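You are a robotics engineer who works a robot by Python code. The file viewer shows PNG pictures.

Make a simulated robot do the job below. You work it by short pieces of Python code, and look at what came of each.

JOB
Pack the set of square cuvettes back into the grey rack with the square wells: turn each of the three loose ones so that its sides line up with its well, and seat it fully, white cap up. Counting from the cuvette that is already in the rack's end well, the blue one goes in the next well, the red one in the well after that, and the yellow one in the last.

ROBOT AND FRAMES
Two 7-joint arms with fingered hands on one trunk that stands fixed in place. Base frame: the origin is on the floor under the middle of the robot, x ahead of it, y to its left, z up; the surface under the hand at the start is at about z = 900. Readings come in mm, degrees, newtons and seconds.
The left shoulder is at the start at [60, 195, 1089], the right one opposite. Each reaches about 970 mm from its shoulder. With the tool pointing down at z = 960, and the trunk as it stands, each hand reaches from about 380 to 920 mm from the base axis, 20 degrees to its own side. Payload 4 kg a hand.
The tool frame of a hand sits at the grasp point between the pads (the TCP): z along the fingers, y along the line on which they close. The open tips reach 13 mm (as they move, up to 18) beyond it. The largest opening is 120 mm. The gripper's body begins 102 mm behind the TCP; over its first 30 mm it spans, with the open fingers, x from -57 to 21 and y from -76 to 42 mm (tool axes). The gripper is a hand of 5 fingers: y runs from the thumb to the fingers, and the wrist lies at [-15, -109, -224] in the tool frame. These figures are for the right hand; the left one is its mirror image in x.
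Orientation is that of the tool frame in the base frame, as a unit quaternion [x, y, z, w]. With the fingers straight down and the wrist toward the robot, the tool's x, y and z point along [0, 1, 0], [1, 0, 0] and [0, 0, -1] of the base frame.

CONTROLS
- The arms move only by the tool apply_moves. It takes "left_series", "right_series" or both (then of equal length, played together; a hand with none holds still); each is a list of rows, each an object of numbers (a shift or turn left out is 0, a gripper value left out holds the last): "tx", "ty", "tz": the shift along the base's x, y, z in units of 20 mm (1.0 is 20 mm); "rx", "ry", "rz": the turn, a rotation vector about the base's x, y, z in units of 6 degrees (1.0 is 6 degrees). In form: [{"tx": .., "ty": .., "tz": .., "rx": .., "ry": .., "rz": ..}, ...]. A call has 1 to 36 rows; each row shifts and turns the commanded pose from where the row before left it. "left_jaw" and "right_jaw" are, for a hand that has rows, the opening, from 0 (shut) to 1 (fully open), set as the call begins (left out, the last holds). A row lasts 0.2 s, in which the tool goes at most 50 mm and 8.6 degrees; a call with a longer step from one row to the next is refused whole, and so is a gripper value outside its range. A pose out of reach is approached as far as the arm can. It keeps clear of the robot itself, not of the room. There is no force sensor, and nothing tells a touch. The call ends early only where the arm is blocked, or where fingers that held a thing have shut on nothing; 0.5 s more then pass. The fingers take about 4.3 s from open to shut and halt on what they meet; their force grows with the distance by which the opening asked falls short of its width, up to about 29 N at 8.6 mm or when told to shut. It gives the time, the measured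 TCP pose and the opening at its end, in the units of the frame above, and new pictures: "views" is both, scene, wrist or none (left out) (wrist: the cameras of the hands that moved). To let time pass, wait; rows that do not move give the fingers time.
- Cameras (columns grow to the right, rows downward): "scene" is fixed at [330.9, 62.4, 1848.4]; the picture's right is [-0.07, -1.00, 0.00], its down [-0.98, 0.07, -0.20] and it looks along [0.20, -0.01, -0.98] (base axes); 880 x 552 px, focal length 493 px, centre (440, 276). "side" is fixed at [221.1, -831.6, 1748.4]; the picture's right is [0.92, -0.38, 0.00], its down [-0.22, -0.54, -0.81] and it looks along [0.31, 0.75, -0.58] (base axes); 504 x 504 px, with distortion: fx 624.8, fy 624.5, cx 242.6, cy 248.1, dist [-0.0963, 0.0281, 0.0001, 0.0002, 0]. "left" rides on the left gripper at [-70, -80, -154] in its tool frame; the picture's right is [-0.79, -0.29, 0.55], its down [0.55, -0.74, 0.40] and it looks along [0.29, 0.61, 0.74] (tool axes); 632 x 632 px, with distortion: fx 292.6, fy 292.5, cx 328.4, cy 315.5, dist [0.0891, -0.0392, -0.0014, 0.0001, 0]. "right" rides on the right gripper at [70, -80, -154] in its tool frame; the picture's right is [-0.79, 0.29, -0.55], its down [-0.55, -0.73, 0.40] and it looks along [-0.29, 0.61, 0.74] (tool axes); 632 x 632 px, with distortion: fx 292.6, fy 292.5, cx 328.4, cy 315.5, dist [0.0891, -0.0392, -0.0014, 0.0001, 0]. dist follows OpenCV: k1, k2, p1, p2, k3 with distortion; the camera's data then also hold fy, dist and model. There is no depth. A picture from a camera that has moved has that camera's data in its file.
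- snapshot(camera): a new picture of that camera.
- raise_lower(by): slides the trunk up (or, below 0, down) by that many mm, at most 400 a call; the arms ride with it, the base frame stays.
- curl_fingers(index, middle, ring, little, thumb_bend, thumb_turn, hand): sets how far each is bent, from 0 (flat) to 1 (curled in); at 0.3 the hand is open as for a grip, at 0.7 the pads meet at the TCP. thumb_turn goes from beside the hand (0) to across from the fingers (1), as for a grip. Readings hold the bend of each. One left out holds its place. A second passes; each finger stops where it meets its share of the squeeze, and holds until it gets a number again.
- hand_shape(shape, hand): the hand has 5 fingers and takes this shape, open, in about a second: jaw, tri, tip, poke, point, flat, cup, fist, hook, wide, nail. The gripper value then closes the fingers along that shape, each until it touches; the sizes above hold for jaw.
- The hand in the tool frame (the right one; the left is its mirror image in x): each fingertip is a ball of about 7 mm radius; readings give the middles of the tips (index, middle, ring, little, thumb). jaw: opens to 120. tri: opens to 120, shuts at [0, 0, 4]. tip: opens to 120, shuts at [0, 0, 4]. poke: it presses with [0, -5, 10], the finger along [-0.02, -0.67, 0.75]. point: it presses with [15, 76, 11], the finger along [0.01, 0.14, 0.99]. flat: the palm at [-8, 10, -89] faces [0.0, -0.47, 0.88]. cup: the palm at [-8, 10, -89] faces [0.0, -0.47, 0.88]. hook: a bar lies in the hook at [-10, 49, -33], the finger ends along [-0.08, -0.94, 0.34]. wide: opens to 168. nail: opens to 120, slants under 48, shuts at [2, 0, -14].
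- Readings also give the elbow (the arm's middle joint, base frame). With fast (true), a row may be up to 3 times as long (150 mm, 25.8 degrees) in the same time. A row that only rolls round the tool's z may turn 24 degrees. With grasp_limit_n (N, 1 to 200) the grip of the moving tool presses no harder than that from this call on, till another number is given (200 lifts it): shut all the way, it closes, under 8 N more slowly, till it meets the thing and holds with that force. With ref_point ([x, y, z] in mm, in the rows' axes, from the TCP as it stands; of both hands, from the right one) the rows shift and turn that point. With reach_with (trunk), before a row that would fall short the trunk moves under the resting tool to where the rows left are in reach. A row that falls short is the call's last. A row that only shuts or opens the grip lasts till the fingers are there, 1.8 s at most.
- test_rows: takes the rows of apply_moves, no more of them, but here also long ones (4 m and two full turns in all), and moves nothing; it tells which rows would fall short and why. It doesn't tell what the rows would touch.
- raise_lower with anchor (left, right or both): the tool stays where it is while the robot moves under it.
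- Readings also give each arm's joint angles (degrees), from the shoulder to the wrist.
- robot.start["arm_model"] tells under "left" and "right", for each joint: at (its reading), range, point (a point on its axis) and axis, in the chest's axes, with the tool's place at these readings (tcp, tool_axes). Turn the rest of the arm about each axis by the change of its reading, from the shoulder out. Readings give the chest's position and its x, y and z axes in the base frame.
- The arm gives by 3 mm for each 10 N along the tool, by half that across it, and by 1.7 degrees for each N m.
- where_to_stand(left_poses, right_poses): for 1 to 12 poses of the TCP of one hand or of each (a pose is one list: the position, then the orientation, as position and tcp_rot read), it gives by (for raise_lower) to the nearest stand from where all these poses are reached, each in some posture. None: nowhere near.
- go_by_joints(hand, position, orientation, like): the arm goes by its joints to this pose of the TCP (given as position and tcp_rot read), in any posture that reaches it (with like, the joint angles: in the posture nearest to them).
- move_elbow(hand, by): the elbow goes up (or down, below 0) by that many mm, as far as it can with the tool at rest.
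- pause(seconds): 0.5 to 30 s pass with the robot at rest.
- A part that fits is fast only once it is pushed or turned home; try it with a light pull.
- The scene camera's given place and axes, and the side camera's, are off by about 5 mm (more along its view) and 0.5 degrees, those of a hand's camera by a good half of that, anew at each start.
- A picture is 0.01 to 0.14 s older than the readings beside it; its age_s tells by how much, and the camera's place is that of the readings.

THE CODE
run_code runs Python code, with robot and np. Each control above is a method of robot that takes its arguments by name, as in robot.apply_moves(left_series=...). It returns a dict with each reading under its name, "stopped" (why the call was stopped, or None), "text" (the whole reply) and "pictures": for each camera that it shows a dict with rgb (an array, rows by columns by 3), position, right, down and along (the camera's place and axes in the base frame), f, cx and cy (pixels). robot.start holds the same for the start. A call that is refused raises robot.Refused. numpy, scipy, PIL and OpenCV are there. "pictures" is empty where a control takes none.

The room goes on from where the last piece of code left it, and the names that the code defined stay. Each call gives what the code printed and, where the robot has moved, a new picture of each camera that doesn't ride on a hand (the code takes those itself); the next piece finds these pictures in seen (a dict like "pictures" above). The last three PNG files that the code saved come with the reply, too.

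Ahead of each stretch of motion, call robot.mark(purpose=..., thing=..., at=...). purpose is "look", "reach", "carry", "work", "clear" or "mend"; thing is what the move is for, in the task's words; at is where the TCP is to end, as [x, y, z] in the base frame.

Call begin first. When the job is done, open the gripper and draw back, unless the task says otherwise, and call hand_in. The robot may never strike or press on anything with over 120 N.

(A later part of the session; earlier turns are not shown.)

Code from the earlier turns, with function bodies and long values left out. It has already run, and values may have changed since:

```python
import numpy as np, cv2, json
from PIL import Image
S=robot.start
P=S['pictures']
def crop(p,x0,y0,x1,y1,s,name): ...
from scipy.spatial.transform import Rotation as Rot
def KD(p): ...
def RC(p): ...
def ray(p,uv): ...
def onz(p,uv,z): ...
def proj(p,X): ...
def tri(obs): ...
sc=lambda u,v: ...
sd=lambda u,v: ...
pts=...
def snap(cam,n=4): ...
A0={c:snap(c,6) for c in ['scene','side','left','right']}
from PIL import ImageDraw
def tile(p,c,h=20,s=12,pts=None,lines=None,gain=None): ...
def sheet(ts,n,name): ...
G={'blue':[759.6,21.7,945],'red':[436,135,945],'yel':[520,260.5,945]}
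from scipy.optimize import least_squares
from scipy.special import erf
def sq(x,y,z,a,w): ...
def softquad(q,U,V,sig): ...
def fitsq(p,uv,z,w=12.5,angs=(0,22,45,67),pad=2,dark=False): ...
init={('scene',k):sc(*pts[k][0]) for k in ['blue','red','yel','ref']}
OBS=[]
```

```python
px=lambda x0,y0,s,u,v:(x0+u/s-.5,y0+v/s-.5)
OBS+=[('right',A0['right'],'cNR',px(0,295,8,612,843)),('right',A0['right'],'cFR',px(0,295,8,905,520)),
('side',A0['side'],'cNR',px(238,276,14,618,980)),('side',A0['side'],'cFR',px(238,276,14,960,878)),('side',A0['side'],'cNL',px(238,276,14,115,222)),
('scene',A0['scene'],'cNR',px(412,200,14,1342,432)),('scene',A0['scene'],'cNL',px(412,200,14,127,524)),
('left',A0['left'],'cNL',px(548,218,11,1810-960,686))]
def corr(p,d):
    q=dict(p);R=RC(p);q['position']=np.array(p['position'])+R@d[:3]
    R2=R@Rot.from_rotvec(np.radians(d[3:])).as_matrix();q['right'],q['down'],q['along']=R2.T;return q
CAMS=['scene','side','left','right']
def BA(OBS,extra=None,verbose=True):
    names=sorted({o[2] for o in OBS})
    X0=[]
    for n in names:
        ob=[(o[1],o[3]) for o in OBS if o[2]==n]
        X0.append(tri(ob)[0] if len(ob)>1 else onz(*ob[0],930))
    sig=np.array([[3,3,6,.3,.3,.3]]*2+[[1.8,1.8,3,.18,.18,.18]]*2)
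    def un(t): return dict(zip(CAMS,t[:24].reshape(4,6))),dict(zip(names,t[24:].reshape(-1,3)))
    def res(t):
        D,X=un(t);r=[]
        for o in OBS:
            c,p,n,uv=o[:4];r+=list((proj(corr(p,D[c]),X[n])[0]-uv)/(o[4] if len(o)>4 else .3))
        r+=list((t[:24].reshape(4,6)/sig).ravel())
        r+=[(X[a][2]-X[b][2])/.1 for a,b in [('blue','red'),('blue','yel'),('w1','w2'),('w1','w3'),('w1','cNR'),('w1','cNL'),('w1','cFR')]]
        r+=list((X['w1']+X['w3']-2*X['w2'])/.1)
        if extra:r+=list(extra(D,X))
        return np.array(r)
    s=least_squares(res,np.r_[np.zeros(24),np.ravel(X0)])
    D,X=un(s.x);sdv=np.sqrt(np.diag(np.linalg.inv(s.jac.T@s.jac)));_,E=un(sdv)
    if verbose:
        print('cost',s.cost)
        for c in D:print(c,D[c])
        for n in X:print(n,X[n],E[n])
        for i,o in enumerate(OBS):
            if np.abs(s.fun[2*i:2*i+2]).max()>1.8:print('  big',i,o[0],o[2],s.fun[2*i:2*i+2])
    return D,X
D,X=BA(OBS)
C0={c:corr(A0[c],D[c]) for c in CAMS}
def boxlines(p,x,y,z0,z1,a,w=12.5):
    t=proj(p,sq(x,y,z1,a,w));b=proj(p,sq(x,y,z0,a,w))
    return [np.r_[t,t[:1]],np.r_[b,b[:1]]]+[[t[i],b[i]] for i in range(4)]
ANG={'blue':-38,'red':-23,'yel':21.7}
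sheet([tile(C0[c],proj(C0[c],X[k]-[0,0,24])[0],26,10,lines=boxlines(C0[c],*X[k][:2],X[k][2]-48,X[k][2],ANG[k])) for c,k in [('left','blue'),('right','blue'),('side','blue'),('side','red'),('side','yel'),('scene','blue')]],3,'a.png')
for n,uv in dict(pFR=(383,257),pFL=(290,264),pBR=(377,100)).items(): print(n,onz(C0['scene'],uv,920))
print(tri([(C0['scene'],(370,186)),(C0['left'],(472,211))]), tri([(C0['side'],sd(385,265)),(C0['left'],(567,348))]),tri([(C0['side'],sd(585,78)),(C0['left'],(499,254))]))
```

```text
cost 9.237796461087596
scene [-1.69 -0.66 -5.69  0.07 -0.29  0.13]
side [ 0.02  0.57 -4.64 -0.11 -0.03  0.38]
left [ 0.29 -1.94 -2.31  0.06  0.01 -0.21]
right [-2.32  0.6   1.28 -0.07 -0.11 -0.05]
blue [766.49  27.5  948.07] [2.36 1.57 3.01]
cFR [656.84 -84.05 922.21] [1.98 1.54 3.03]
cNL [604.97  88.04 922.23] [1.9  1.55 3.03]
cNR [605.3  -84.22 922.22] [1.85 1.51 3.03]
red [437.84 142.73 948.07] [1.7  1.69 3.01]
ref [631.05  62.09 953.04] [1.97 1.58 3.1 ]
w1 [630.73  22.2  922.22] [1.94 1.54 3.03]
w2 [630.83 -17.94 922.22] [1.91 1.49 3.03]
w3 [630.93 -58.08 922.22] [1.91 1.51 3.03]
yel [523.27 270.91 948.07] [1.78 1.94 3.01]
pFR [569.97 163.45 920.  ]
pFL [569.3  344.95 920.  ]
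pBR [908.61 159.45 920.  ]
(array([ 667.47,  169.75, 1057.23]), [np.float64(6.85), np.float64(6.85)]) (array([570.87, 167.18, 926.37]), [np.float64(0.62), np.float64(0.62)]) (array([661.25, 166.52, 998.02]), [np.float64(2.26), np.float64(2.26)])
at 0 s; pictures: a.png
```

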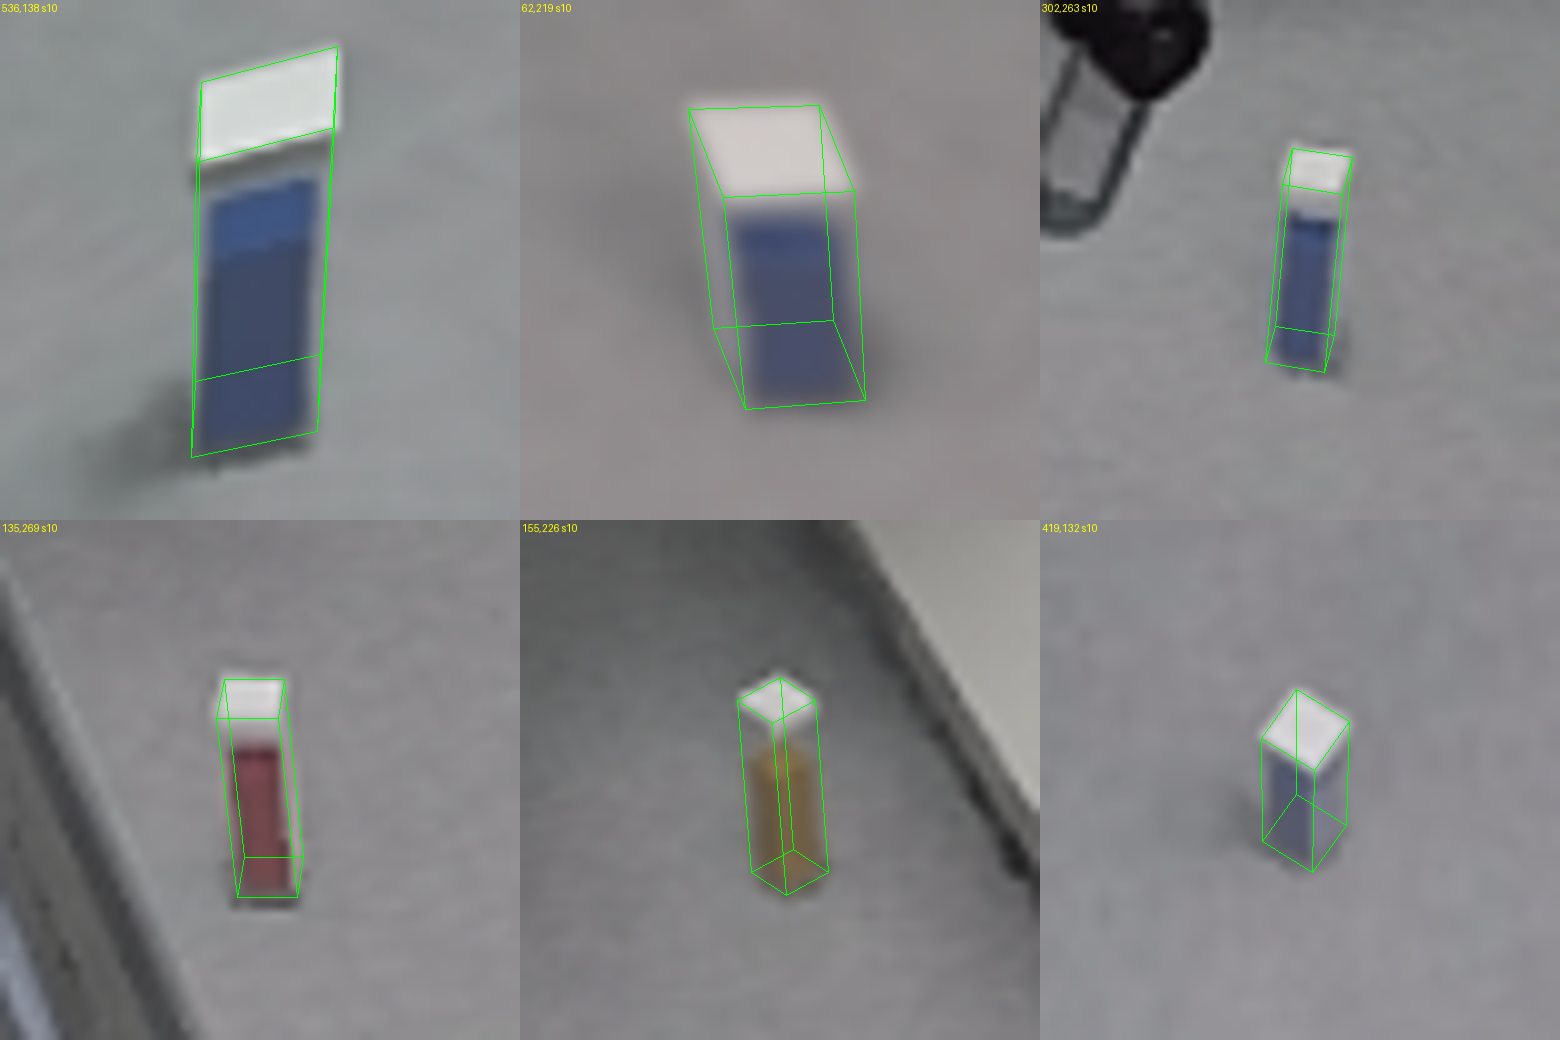

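```python
R0=Rot.from_matrix(np.array([[0,1,0],[1,0,0],[0,0,-1.]]).T)
def Ry(a): return Rot.from_euler('z',a,degrees=True)*R0
last=dict(S)
cmd={'p':np.array(S['left_position'],float),'R':Rot.from_quat(S['left_tcp_rot'])}
from scipy.special import comb
def plan(ctrl,R1,n,rspan=(0,1),p0=None,Ra=None):
    p0=cmd['p'] if p0 is None else p0;Ra=cmd['R'] if Ra is None else Ra
    C=np.array([p0]+[np.array(c,float) for c in ctrl]);m=len(C)-1
    t=np.linspace(0,1,400);B=np.array([comb(m,i)*t**i*(1-t)**(m-i) for i in range(m+1)]).T@C
    L=np.r_[0,np.cumsum(np.linalg.norm(np.diff(B,axis=0),axis=1))]+t*1e-9
    u=np.linspace(0,1,n+1);s=.25*u+.75*(3*u**2-2*u**3)
    Q=np.array([np.interp(s*L[-1],L,B[:,i]) for i in range(3)]).T
    rv=np.degrees((R1*Ra.inv()).as_rotvec());w=np.clip((u-rspan[0])/(rspan[1]-rspan[0]),0,1);w=3*w**2-2*w**3
    rows=[]
    for i in range(n):
        d=(Q[i+1]-Q[i])/20;r=rv*(w[i+1]-w[i])/6
        rows.append(dict(zip(['tx','ty','tz','rx','ry','rz'],map(float,np.r_[d,r]))))
    return rows,Q
def show(r):
    R=Rot.from_quat(r['left_tcp_rot'])
    print('t',r['clock'],'stopped',r['stopped'],'pos',r['left_position'],'rot',np.degrees((R*R0.inv()).as_rotvec()),'open',r['left_opening'],'\n tips',r['left_fingertips'],'bend',r['left_bend'],'\n q',r['left_joint angles'],'elbow',r['left_elbow'],'cmd',cmd['p'])
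def go(ctrl,R1=None,n=10,rspan=(0,1),**kw):
    global last
    R1=cmd['R'] if R1 is None else R1
    rows,Q=plan(ctrl,R1,n,rspan)
    r=robot.apply_moves(left_series=rows,**kw);cmd['p']=Q[-1];cmd['R']=R1;last=r;show(r)
    if r['stopped']:print(r['text'])
    return r
rows,Q=plan([[660,150,1150],[766.5,27.5,1130],[766.5,27.5,985]],Ry(-38),16,(0,.85))
print(Q)
print(robot.test_rows(left_series=rows)['text'])
robot.mark(purpose='reach',thing='blue cuvette',at=[766.5,27.5,941])
r=robot.hand_shape(shape='tip',hand='left');last=r;show(r);print(r['text'])
p=snap('left',2);Image.fromarray(p['rgb']).resize((1264,1264),Image.BICUBIC).save('a.png')
```

```text
[[ 559.4   318.4  1129.7 ]
 [ 564.81  309.4  1130.75]
 [ 573.78  294.69 1132.31]
 [ 585.96  275.15 1134.06]
 [ 600.98  251.68 1135.57]
 [ 618.44  225.16 1136.35]
 [ 637.92  196.5  1135.82]
 [ 658.88  166.63 1133.24]
 [ 680.67  136.56 1127.77]
 [ 702.44  107.47 1118.39]
 [ 722.99   80.87 1104.06]
 [ 740.63   58.69 1084.25]
 [ 753.63   42.78 1060.15]
 [ 761.42   33.46 1035.09]
 [ 765.07   29.16 1012.74]
 [ 766.31   27.72  995.55]
 [ 766.5    27.5   985.  ]]
every row is in reach
left fingertips at the last pose, as now bent (base frame): [[815.0, -18.0, 981.0], [825.0, -5.0, 981.0], [837.0, 8.0, 986.0], [847.0, 19.0, 1004.0], [713.0, 69.0, 984.0]]
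t 0.9 stopped None pos [559.7, 318.0, 1129.9] rot [0.   0.16 0.16] open 119.9 
 tips [[-0.2, 67.1, 5.1], [7.4, -6.6, -54.0], [24.6, -10.8, -61.1], [38.7, -12.2, -68.2], [0.0, -68.0, 1.1]] bend [0.3, 0.92, 0.93, 0.93, 0.3, 0.97] 
 q [0.3, -1.0, 2.7, 111.2, -30.8, 35.7, 15.5] elbow [89.7, 315.1, 1419.0] cmd [ 559.4  318.4 1129.7]
clock: 0.9
left_position: [559.7, 318.0, 1129.9]
left_tcp_rot: [0.706, 0.708, -0.001, -0.001]
left_opening: 119.9
left_shape: tip
left_bend: [0.3, 0.92, 0.93, 0.93, 0.3, 0.97]
left_fingertips: [[-0.2, 67.1, 5.1], [7.4, -6.6, -54.0], [24.6, -10.8, -61.1], [38.7, -12.2, -68.2], [0.0, -68.0, 1.1]]
left_joint angles: [0.3, -1.0, 2.7, 111.2, -30.8, 35.7, 15.5]
left_elbow: [89.7, 315.1, 1419.0]
right_position: [631.6, -223.7, 1194.4]
right_tcp_rot: [0.706, 0.708, 0.0, -0.001]
right_opening: 120.0
right_shape: jaw
right_bend: [0.3, 0.3, 0.3, 0.3, 0.3, 0.97]
right_fingertips: [[6.4, 66.9, 5.2], [-11.5, 67.0, 4.9], [-27.2, 68.1, -0.3], [-43.3, 68.0, -18.1], [-0.1, -66.8, 1.7]]
right_joint angles: [-17.2, 10.9, -2.1, 93.1, -34.3, 47.4, 25.6]
right_elbow: [158.1, -281.5, 1416.0]
trunk travel left (down, up): [-511.0, 79.0]
chest position: [2.3, 0.1, 1089.2]
chest axes: [[1.0, -0.0001, -0.0015], [0.0001, 1.0, -0.0002], [0.0015, 0.0002, 1.0]]
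at 1 s; pictures: scene, side, a.png
```

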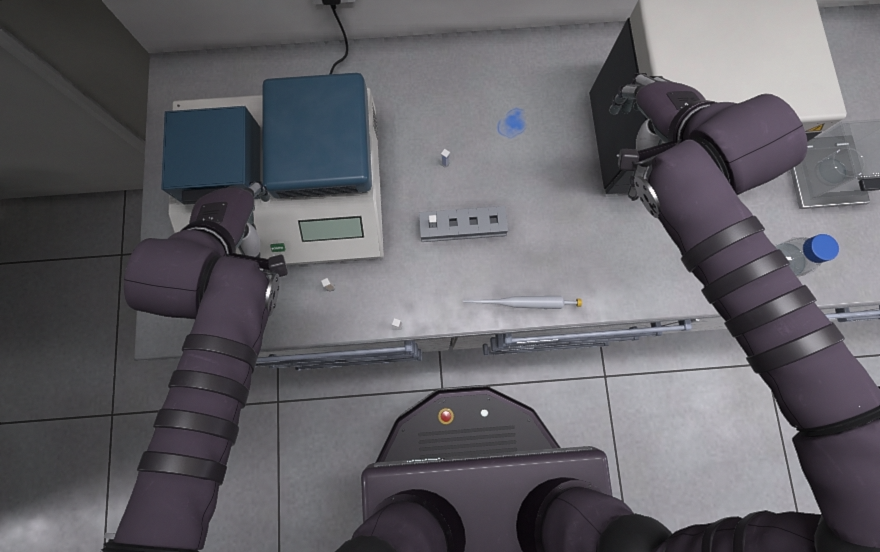

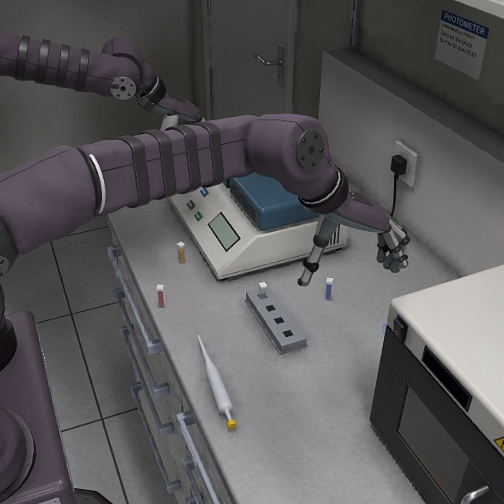

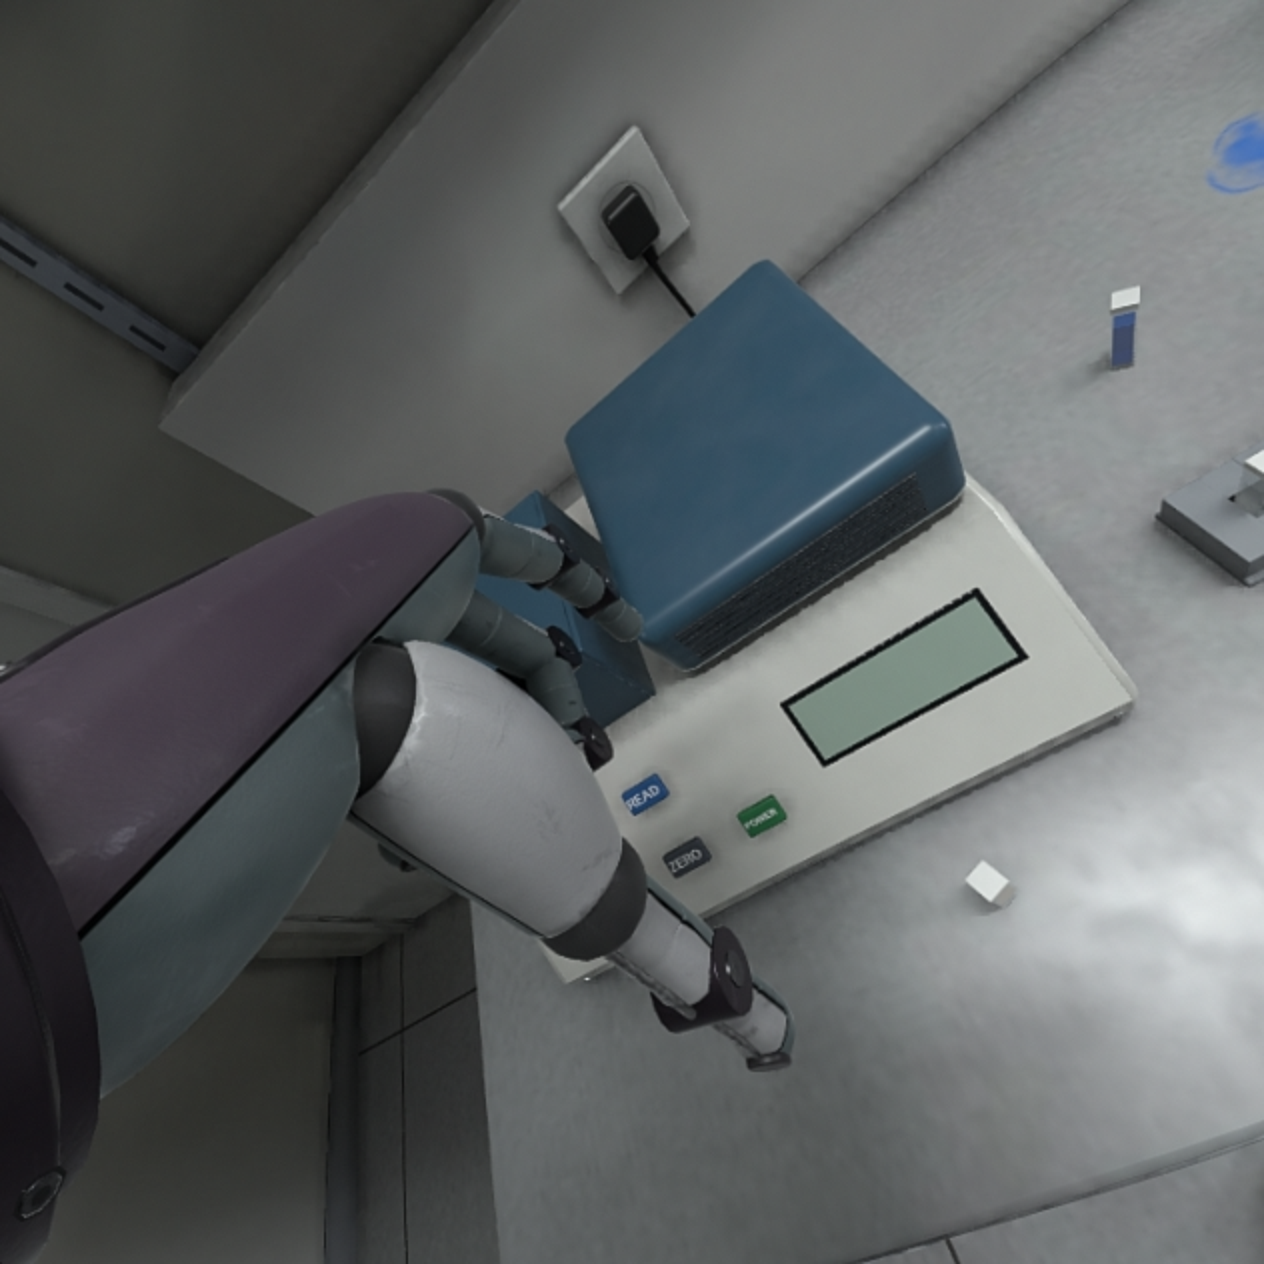

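```python
r=go([[660,150,1150],[766.5,27.5,1130],[766.5,27.5,980]],Ry(-38),16,(0,.85),left_jaw=0.28)
def look(n=4):
    p=snap('left',n);p['tcp']=np.array(last['left_position']);p['R']=Rot.from_quat(last['left_tcp_rot']);p['tips']=np.array(last['left_fingertips']);return p
L1=look();Image.fromarray(L1['rgb']).resize((1264,1264),Image.BICUBIC).save('a.png')
c=corr(L1,D['left'])
tips=L1['R'].apply(L1['tips'][[0,4]])+L1['tcp']
tile(c,(350,385),60,10,pts=proj(c,tips),lines=boxlines(c,*X['blue'][:2],899,948,-38)).save('b.png')
print(L1['R'].inv().apply(L1['position']-L1['tcp']))
```

```text
t 5.3 stopped None pos [764.8, 28.3, 981.1] rot [ -0.08   0.08 -38.05] open 32.6 
 tips [[-0.3, 23.6, 6.0], [8.4, -7.6, -56.6], [23.2, -10.0, -65.8], [36.9, -11.5, -72.9], [0.4, -25.2, 4.6]] bend [0.58, 0.93, 0.95, 0.96, 0.59, 1.0] 
 q [-6.4, 49.9, 17.8, 69.9, -28.7, 35.4, -8.8] elbow [350.7, 222.9, 1290.5] cmd [766.5  27.5 980. ]
[ -70.67  -80.66 -153.  ]
at 5 s; pictures: scene, side, a.png, b.png
```

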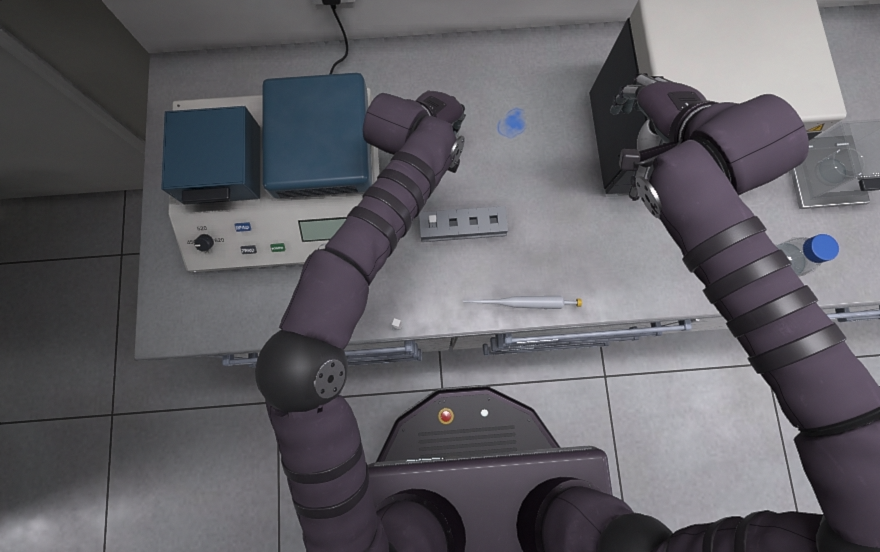

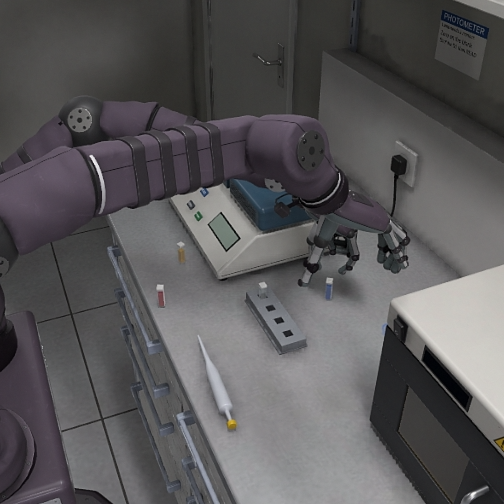

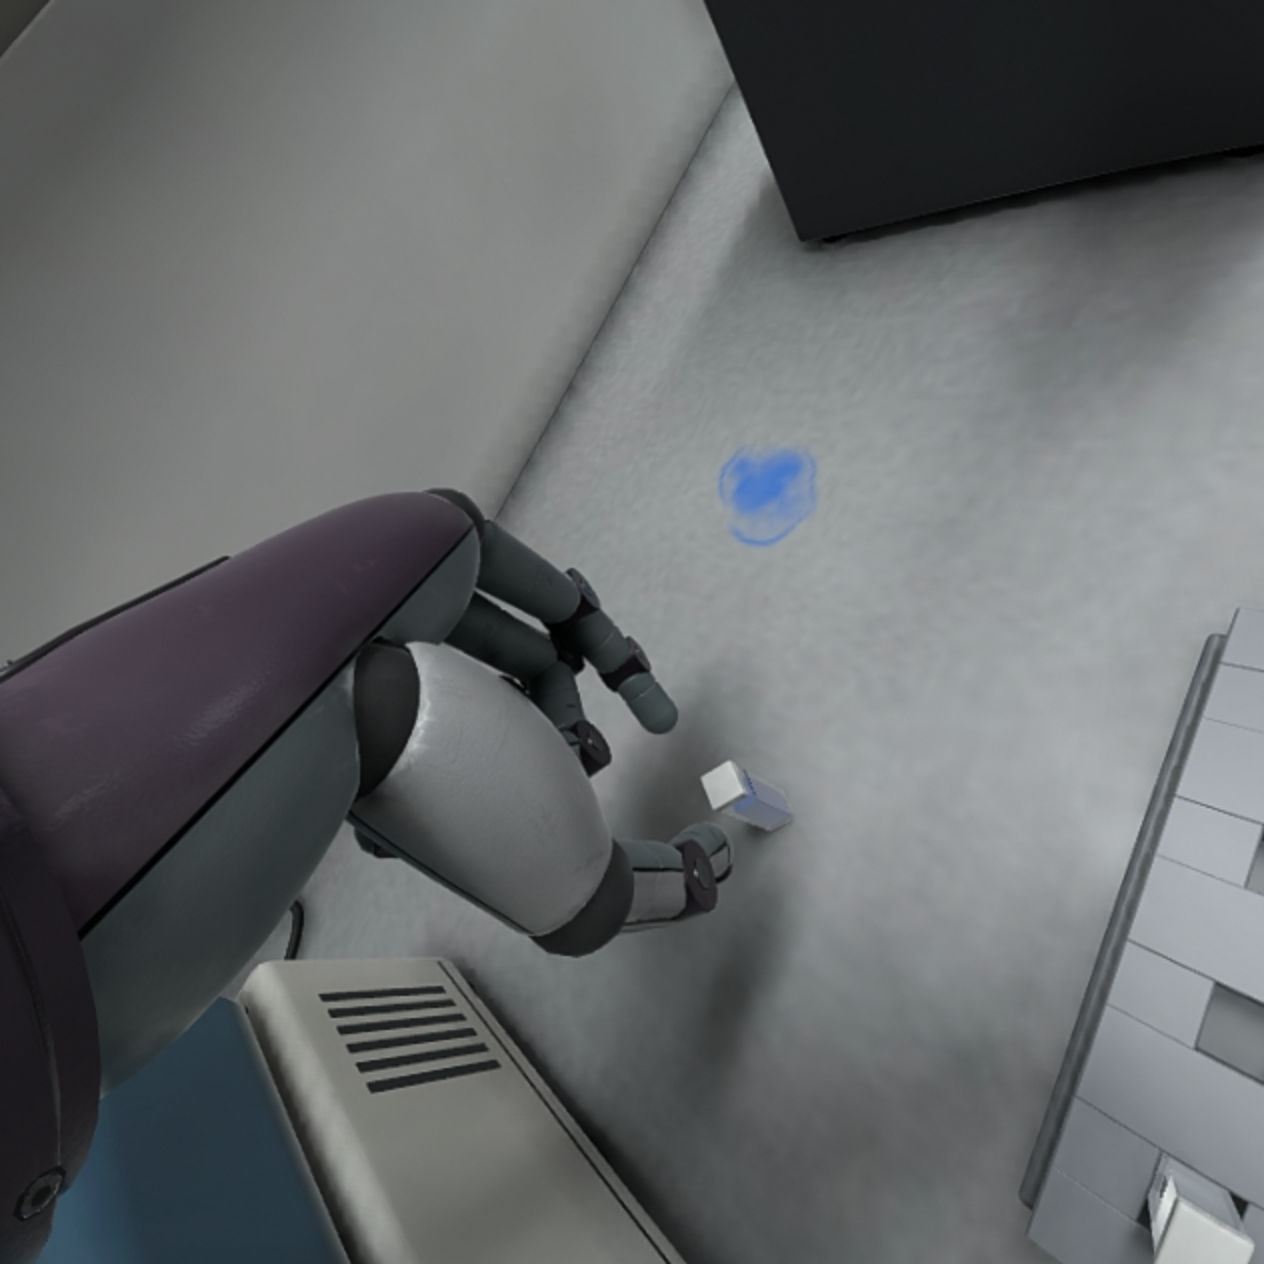

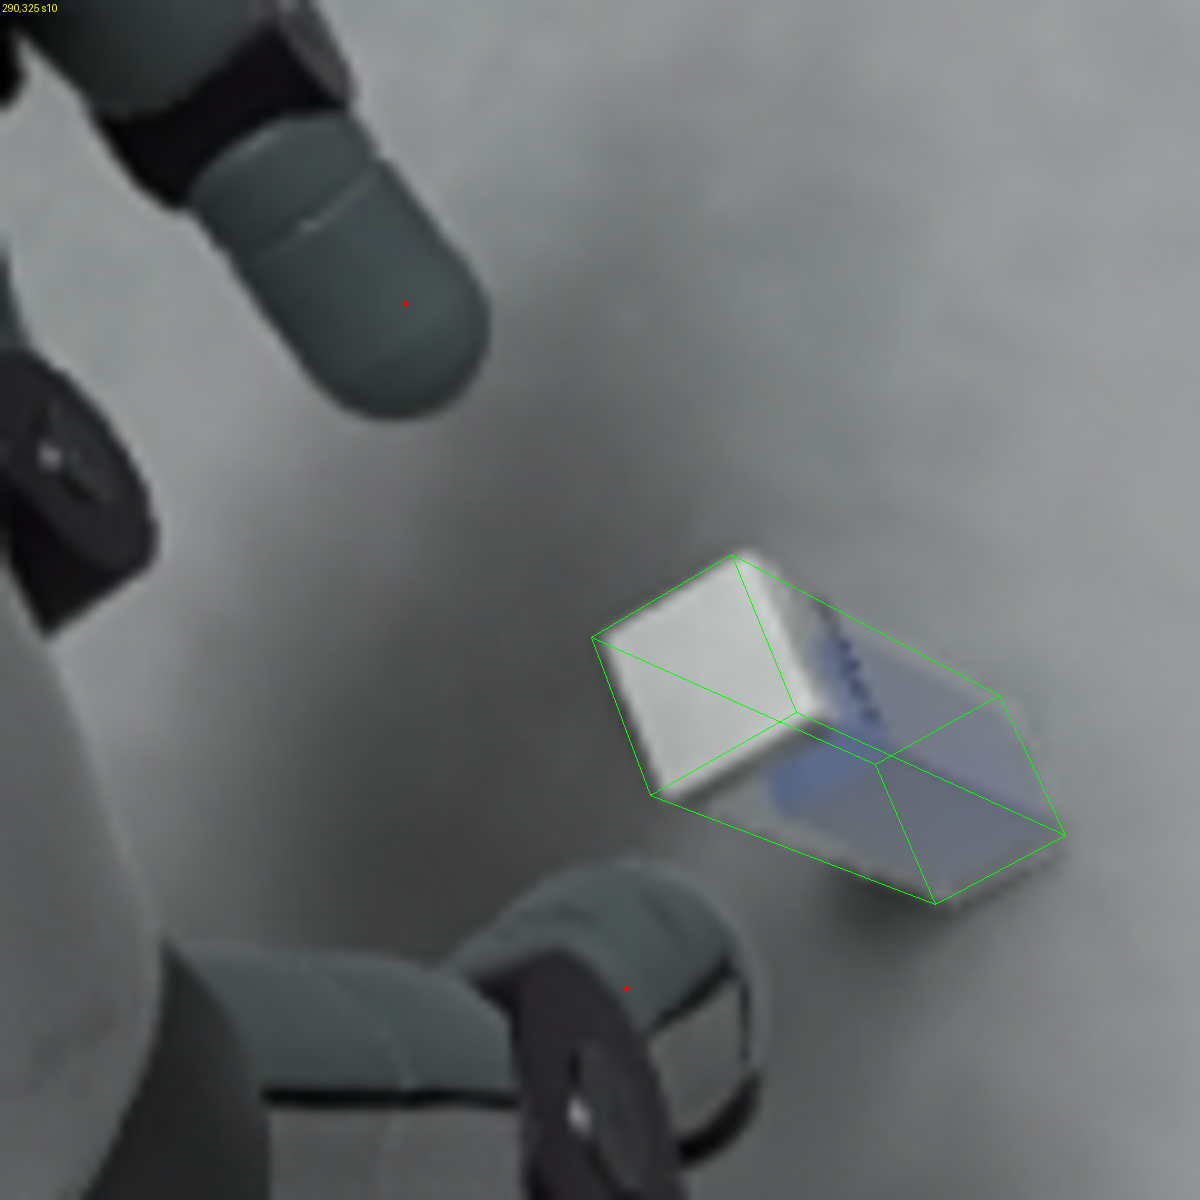

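```python
Rs=Rot.from_quat(S['left_tcp_rot'])
camT=Rs.inv().apply(P['left']['position']-np.array(S['left_position']));camR=Rs.inv()*Rot.from_matrix(RC(P['left']))
print(camT, Rot.from_quat(S['right_tcp_rot']).inv().apply(P['right']['position']-np.array(S['right_position'])))
def tcp_of(p):
    R=Rot.from_matrix(RC(p))*camR.inv();return p['position']-R.apply(camT),R
for q in [A0['left'],p,L1,snap('left',1),snap('left',1)]:
    t,R=tcp_of(q);print(q['position'],t,np.degrees((R*R0.inv()).as_rotvec()),q['age_s'])
t,u,e=fitsq(corr(L1,D['left']),(360.8,391.8),948);print(t,u,e)
sheet([tile(L1,(595,490),36,12),tile(L1,(595,595),36,12),tile(L1,(600,425),36,12),tile(L1,(600,320),36,12)],2,'a.png')
s1=snap('side',3);r1=snap('right',8)
tips=L1['R'].apply(L1['tips'][[0,4]])+L1['tcp']
sheet([tile(corr(q,D[c]),proj(corr(q,D[c]),L1['tcp']-[0,0,20])[0],40,10,pts=proj(corr(q,D[c]),tips)) for q,c in [(s1,'side'),(r1,'right')]],2,'b.png')
```

```text
[ -69.    -79.73 -153.18] [  69.14  -79.32 -154.09]
[ 480.1  249.4 1283.1] [ 559.4  318.4 1129.7] [0.   0.16 0.  ] 0.033
[ 480.5  249.  1283.4] [ 559.66  318.04 1129.94] [0.   0.21 0.02] 0.029
[ 658.    22.5 1134.3] [762.67  27.69 980.68] [ -0.1    0.23 -38.03] 0.026
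[ 658.    22.5 1134.3] [762.67  27.69 980.68] [ -0.1    0.23 -38.03] 0.026
[ 658.    22.5 1134.3] [762.67  27.69 980.68] [ -0.1    0.23 -38.03] 0.026
[764.98  26.57 -37.69  13.18   0.6 ] [360.84 391.55] 11.743443830063049
at 5 s; pictures: a.png, b.png
```

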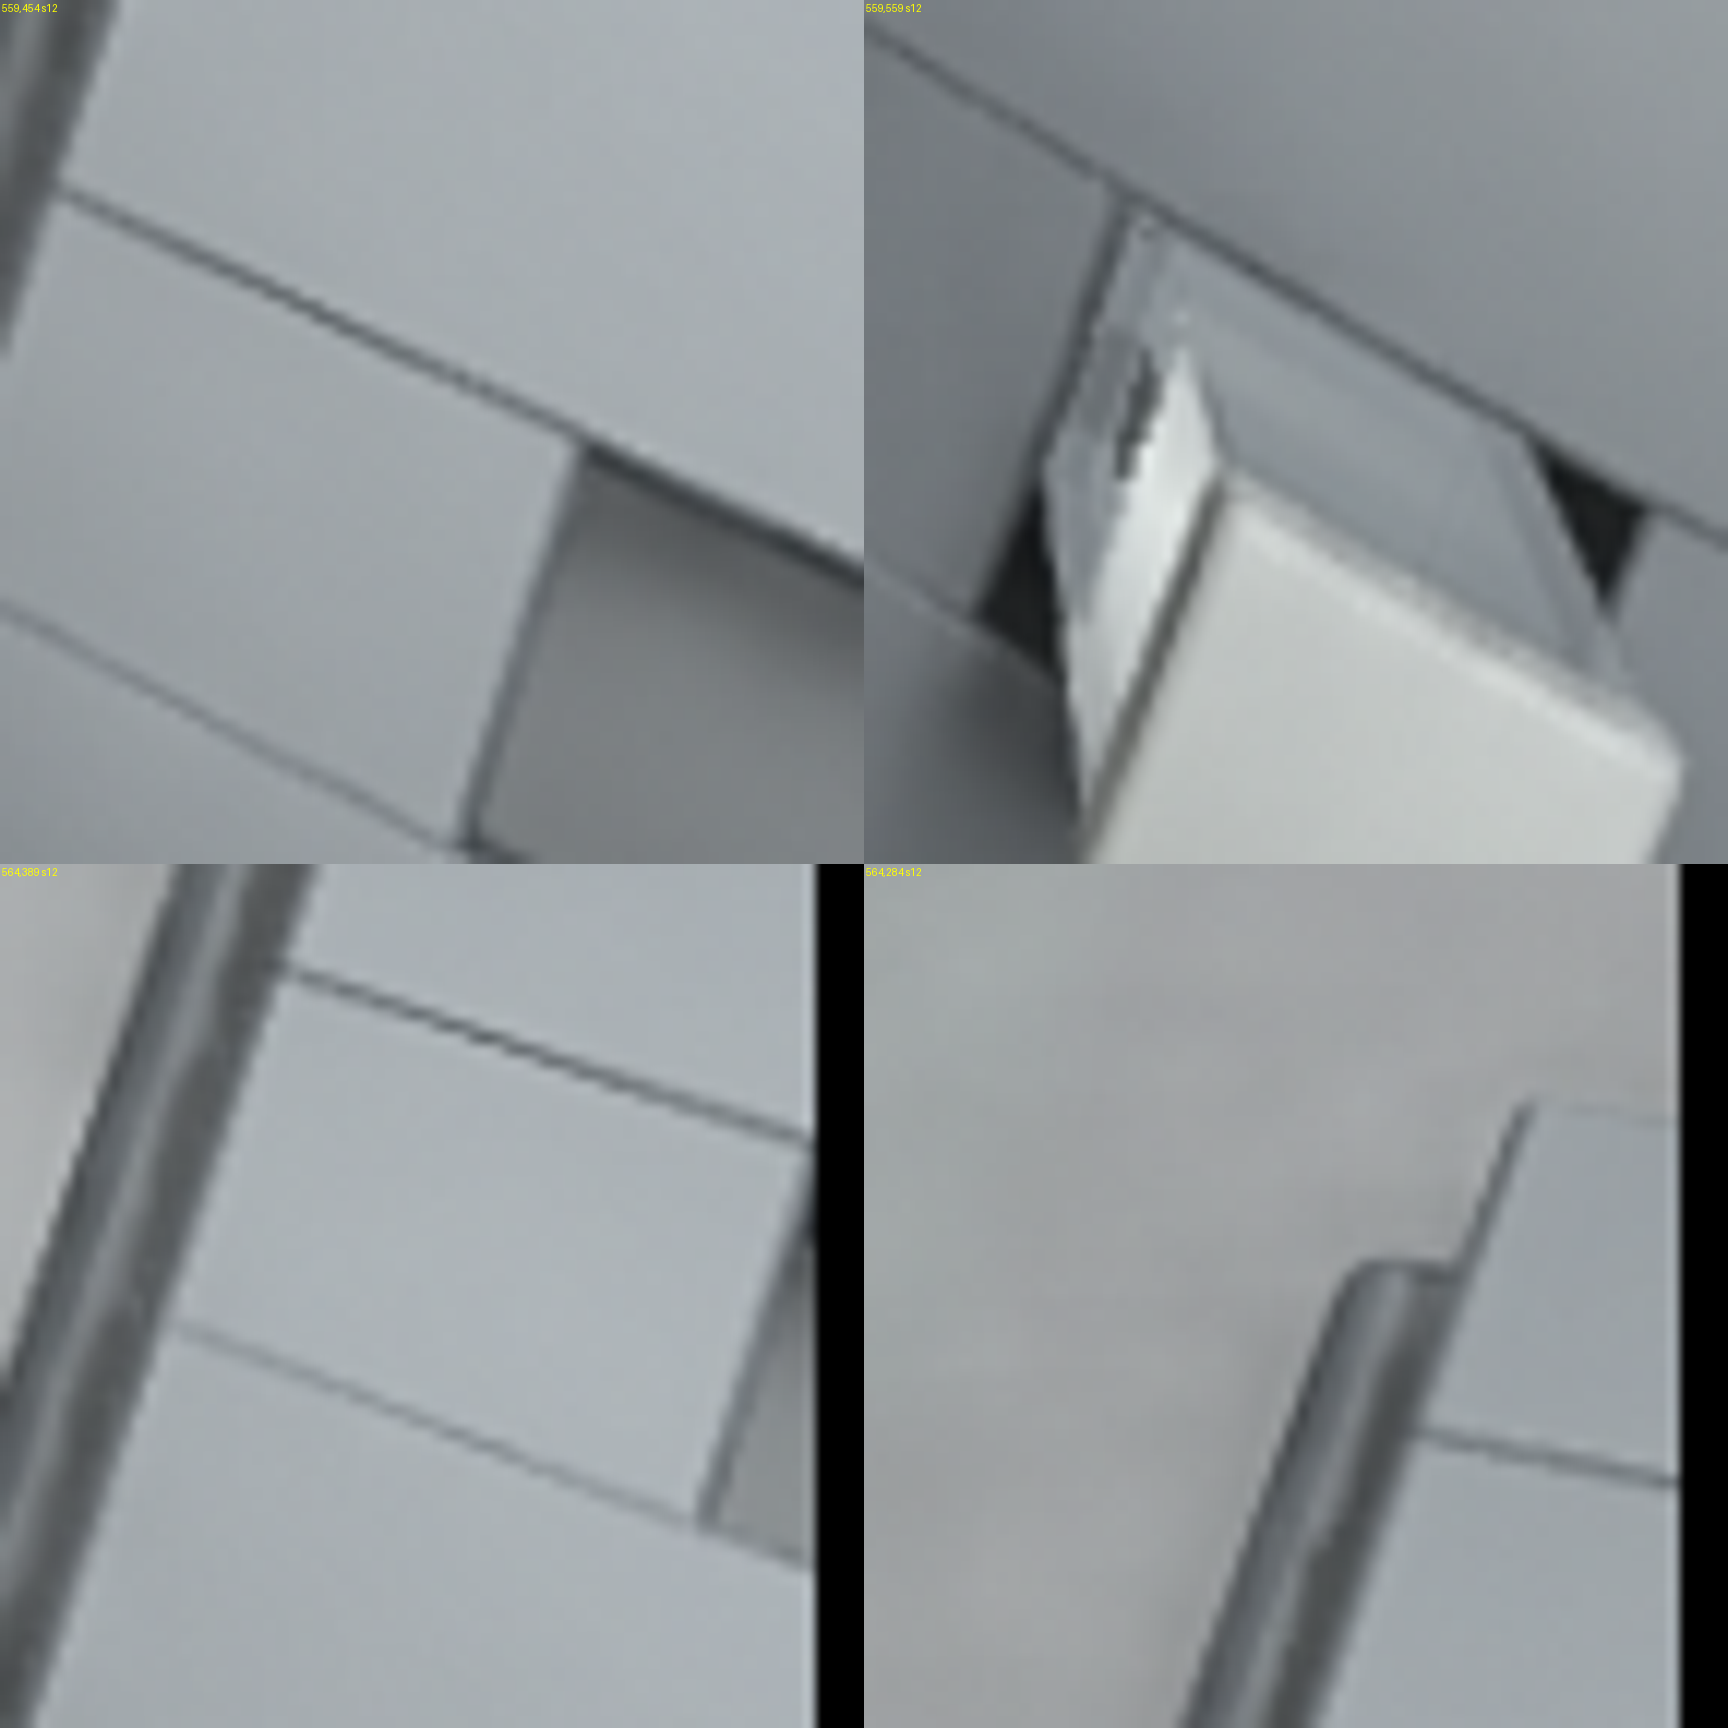

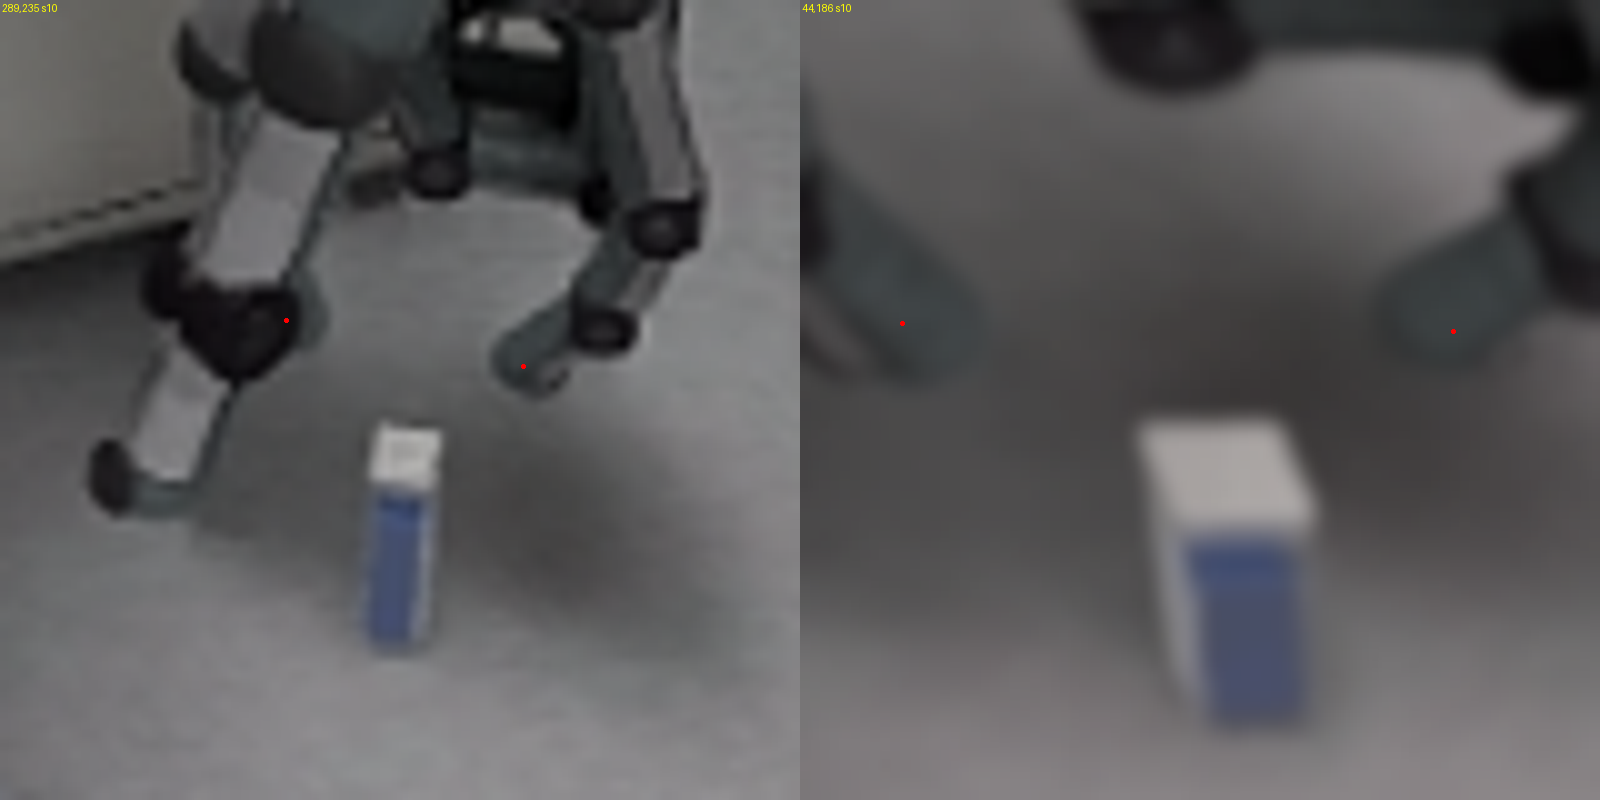

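```python
camT=np.array([-69.7,-79.9,-153.6])
toolcam=dict(P['left']);toolcam['position']=camT;toolcam['right'],toolcam['down'],toolcam['along']=camR.as_matrix().T
# parametric scene
def model(m):
    X={'blue':np.r_[m[0:2],m[6]],'red':np.r_[m[2:4],m[6]],'yel':np.r_[m[4:6],m[6]],'ref':m[7:10]}
    c=m[10:13];a=np.radians(m[13]);ex=np.array([np.cos(a),np.sin(a),0]);ey=np.array([-np.sin(a),np.cos(a),0])
    for i in range(4):
        w=c+ey*(1.5-i)*m[14];X[f'w{i}']=w
        for n,(sx,sy) in dict(FL=(1,1),FR=(1,-1),NL=(-1,1),NR=(-1,-1)).items():
            X[f'w{i}{n}']=w+(ex*sx+ey*sy)*m[15]/2; X['c'+n]=c+ex*sx*m[16]+ey*sy*m[17]
    return X
m0=np.array([766.5,27.5,437.8,142.7,523.3,270.9,948,631,62,953,630.8,2,922,0,40,16,26,86.])
OBS2=list(OBS)+[('left',L1,'blue',np.array([360.7,391.7]),.4),
('left',L1,'w1FR',px(559,454,12,582,440),.6),('left',L1,'w1FL',px(559,454,12,458,848),.6),('left',L1,'w0FR',px(559,559,12,1122-864,194),.6),('left',L1,'w0FL',px(559,559,12,972-864,620),.6),('left',L1,'w0NR',px(559,559,12,1650-864,507),.6),
('left',L1,'w2FL',px(564,389,12,697,1526-864),.6),('left',L1,'cFR',px(564,284,12,1532-864,1102-864),.8)]
KNOWN=[('left',toolcam,L1['tips'][0],px(290,325,10,394,323),.8),('left',toolcam,L1['tips'][4],px(290,325,10,628,995),1.5),
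('side',s1,tips[0]+[-.5,0,-.5],px(289,235,10,528,360),.6),('right',r1,tips[0]+[-.5,0,-.5],px(44,186,10,645,316),.9)]
def BA2(OBS,KNOWN,m0):
    sig=np.array([[3,3,6,.3,.3,.3]]*2+[[1.8,1.8,3,.18,.18,.18]]*2)
    ids=[];[ids.append(id(o[1])) for o in OBS if o[0] in('left','right') and id(o[1]) not in ids]
    def un(t):return dict(zip(CAMS,t[:24].reshape(4,6))),t[24:42],dict(zip(ids,t[42:].reshape(-1,6)))
    def res(t):
        D,m,N=un(t);X=model(m);r=[];cc={}
        for o in OBS:
            c,p,n,uv=o[:4]
            if id(p) not in cc:cc[id(p)]=corr(p,D[c]+N.get(id(p),0))
            r+=list((proj(cc[id(p)],X[n])[0]-uv)/(o[4] if len(o)>4 else .3))
        for c,p,x,uv,s in KNOWN:r+=list((proj(corr(p,D[c]),x)[0]-uv)/s)
        r+=list((t[:24].reshape(4,6)/sig).ravel())+list((t[42:].reshape(-1,6)/[.5,.5,.5,.08,.08,.08]).ravel())+[(m[6]-949)/2]
        return np.array(r)
    s=least_squares(res,np.r_[np.zeros(24),m0,np.zeros(6*len(ids))],method='lm')
    D,m,N=un(s.x);_,e,_=un(np.sqrt(np.diag(np.linalg.inv(s.jac.T@s.jac))))
    print('cost',s.cost,len(s.fun));print(D);print(m);print(e);print(list(N.values()))
    for i,o in enumerate(OBS+KNOWN):
        if np.abs(s.fun[2*i:2*i+2]).max()>1.8:print('  big',i,o[0],o[2],s.fun[2*i:2*i+2])
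    return D,m,N
D,m,N=BA2(OBS2,KNOWN,m0);X=model(m)
c=corr(L1,N[id(L1)]);t,R=tcp_of(c);print('tcp',t,'blue in tool',R.inv().apply(X['blue']-t))
```

```text
cost 14.836675106945638 121
{'scene': array([-1.42, -0.47, -3.43,  0.  , -0.22,  0.2 ]), 'side': array([-0.44,  0.71, -1.77, -0.17, -0.05,  0.46]), 'left': array([ 1.99, -2.42, -2.71,  0.05,  0.08, -0.13]), 'right': array([-2.68,  1.86,  1.87, -0.2 , -0.11, -0.05])}
[763.86  25.67 436.7  141.28 522.01 268.87 948.21 629.12  60.53 953.24
 628.74   0.7  922.66   0.11  40.03  16.55  25.58  85.82]
[0.91 0.63 0.9  0.95 0.81 0.87 1.16 0.92 0.86 1.48 0.76 0.61 1.16 0.13
 0.16 0.17 0.16 0.27]
[array([ 0.17,  0.13, -0.13, -0.01,  0.03,  0.02]), array([-0.26,  0.11,  0.  , -0.03, -0.04, -0.01]), array([-0.35, -0.27,  0.09,  0.01, -0.05, -0.04])]
tcp [763.72  28.07 980.57] blue in tool [-1.71  1.66 32.36]
at 5 s; pictures: none, as the robot has not moved
```

```python
b=cmd['p']+[0.6,-2.6,0]
robot.mark(purpose='reach',thing='blue cuvette',at=[764.3,25.4,942.5])
r=go([[b[0],b[1],968],[b[0],b[1],942.3]],n=6)
L2=look()
def insp(L,k,ang,name='a.png',others=True):
    c=corr(L,D['left']);t,R=tcp_of(L);print('cam tcp',t,np.degrees((R*R0.inv()).as_rotvec()))
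    tips=R.apply(L['tips'][[0,4]])+t
    ts=[tile(c,(348,385),45,10,pts=proj(c,tips),lines=boxlines(c,*X[k][:2],X[k][2]-49,X[k][2],ang))]
    if others:
        for cam in others:
            q=corr(snap(cam,6),D[cam]);ts.append(tile(q,proj(q,t-[0,0,15])[0],30,15,pts=proj(q,tips)))
    sheet(ts,2,name)
insp(L2,'blue',-38,others=['right'])
c=corr(L2,D['left']);t,u,e=fitsq(c,proj(c,X['blue'])[0],m[6]);print(t,u,e)
T,R=tcp_of(L2);print(R.inv().apply(np.r_[t[:2],m[6]]-T))
```

```text
t 7.0 stopped None pos [766.2, 24.5, 942.7] rot [ -0.08   0.08 -38.05] open 32.6 
 tips [[-0.3, 23.6, 6.0], [8.4, -7.6, -56.6], [23.2, -10.0, -65.8], [36.9, -11.5, -72.9], [0.4, -25.2, 4.6]] bend [0.58, 0.93, 0.95, 0.96, 0.59, 1.0] 
 q [-6.4, 52.4, 16.0, 71.5, -29.2, 31.0, -8.3] elbow [356.6, 217.9, 1280.7] cmd [767.1  24.9 942.3]
cam tcp [764.73  22.42 943.56] [ -0.14   0.21 -37.96]
[764.54  22.93 -38.33  13.33   1.19] [330.94 383.79] 13.981282277575106
[ 0.27 -0.48 -4.65]
at 7 s; pictures: scene, side, a.png
```

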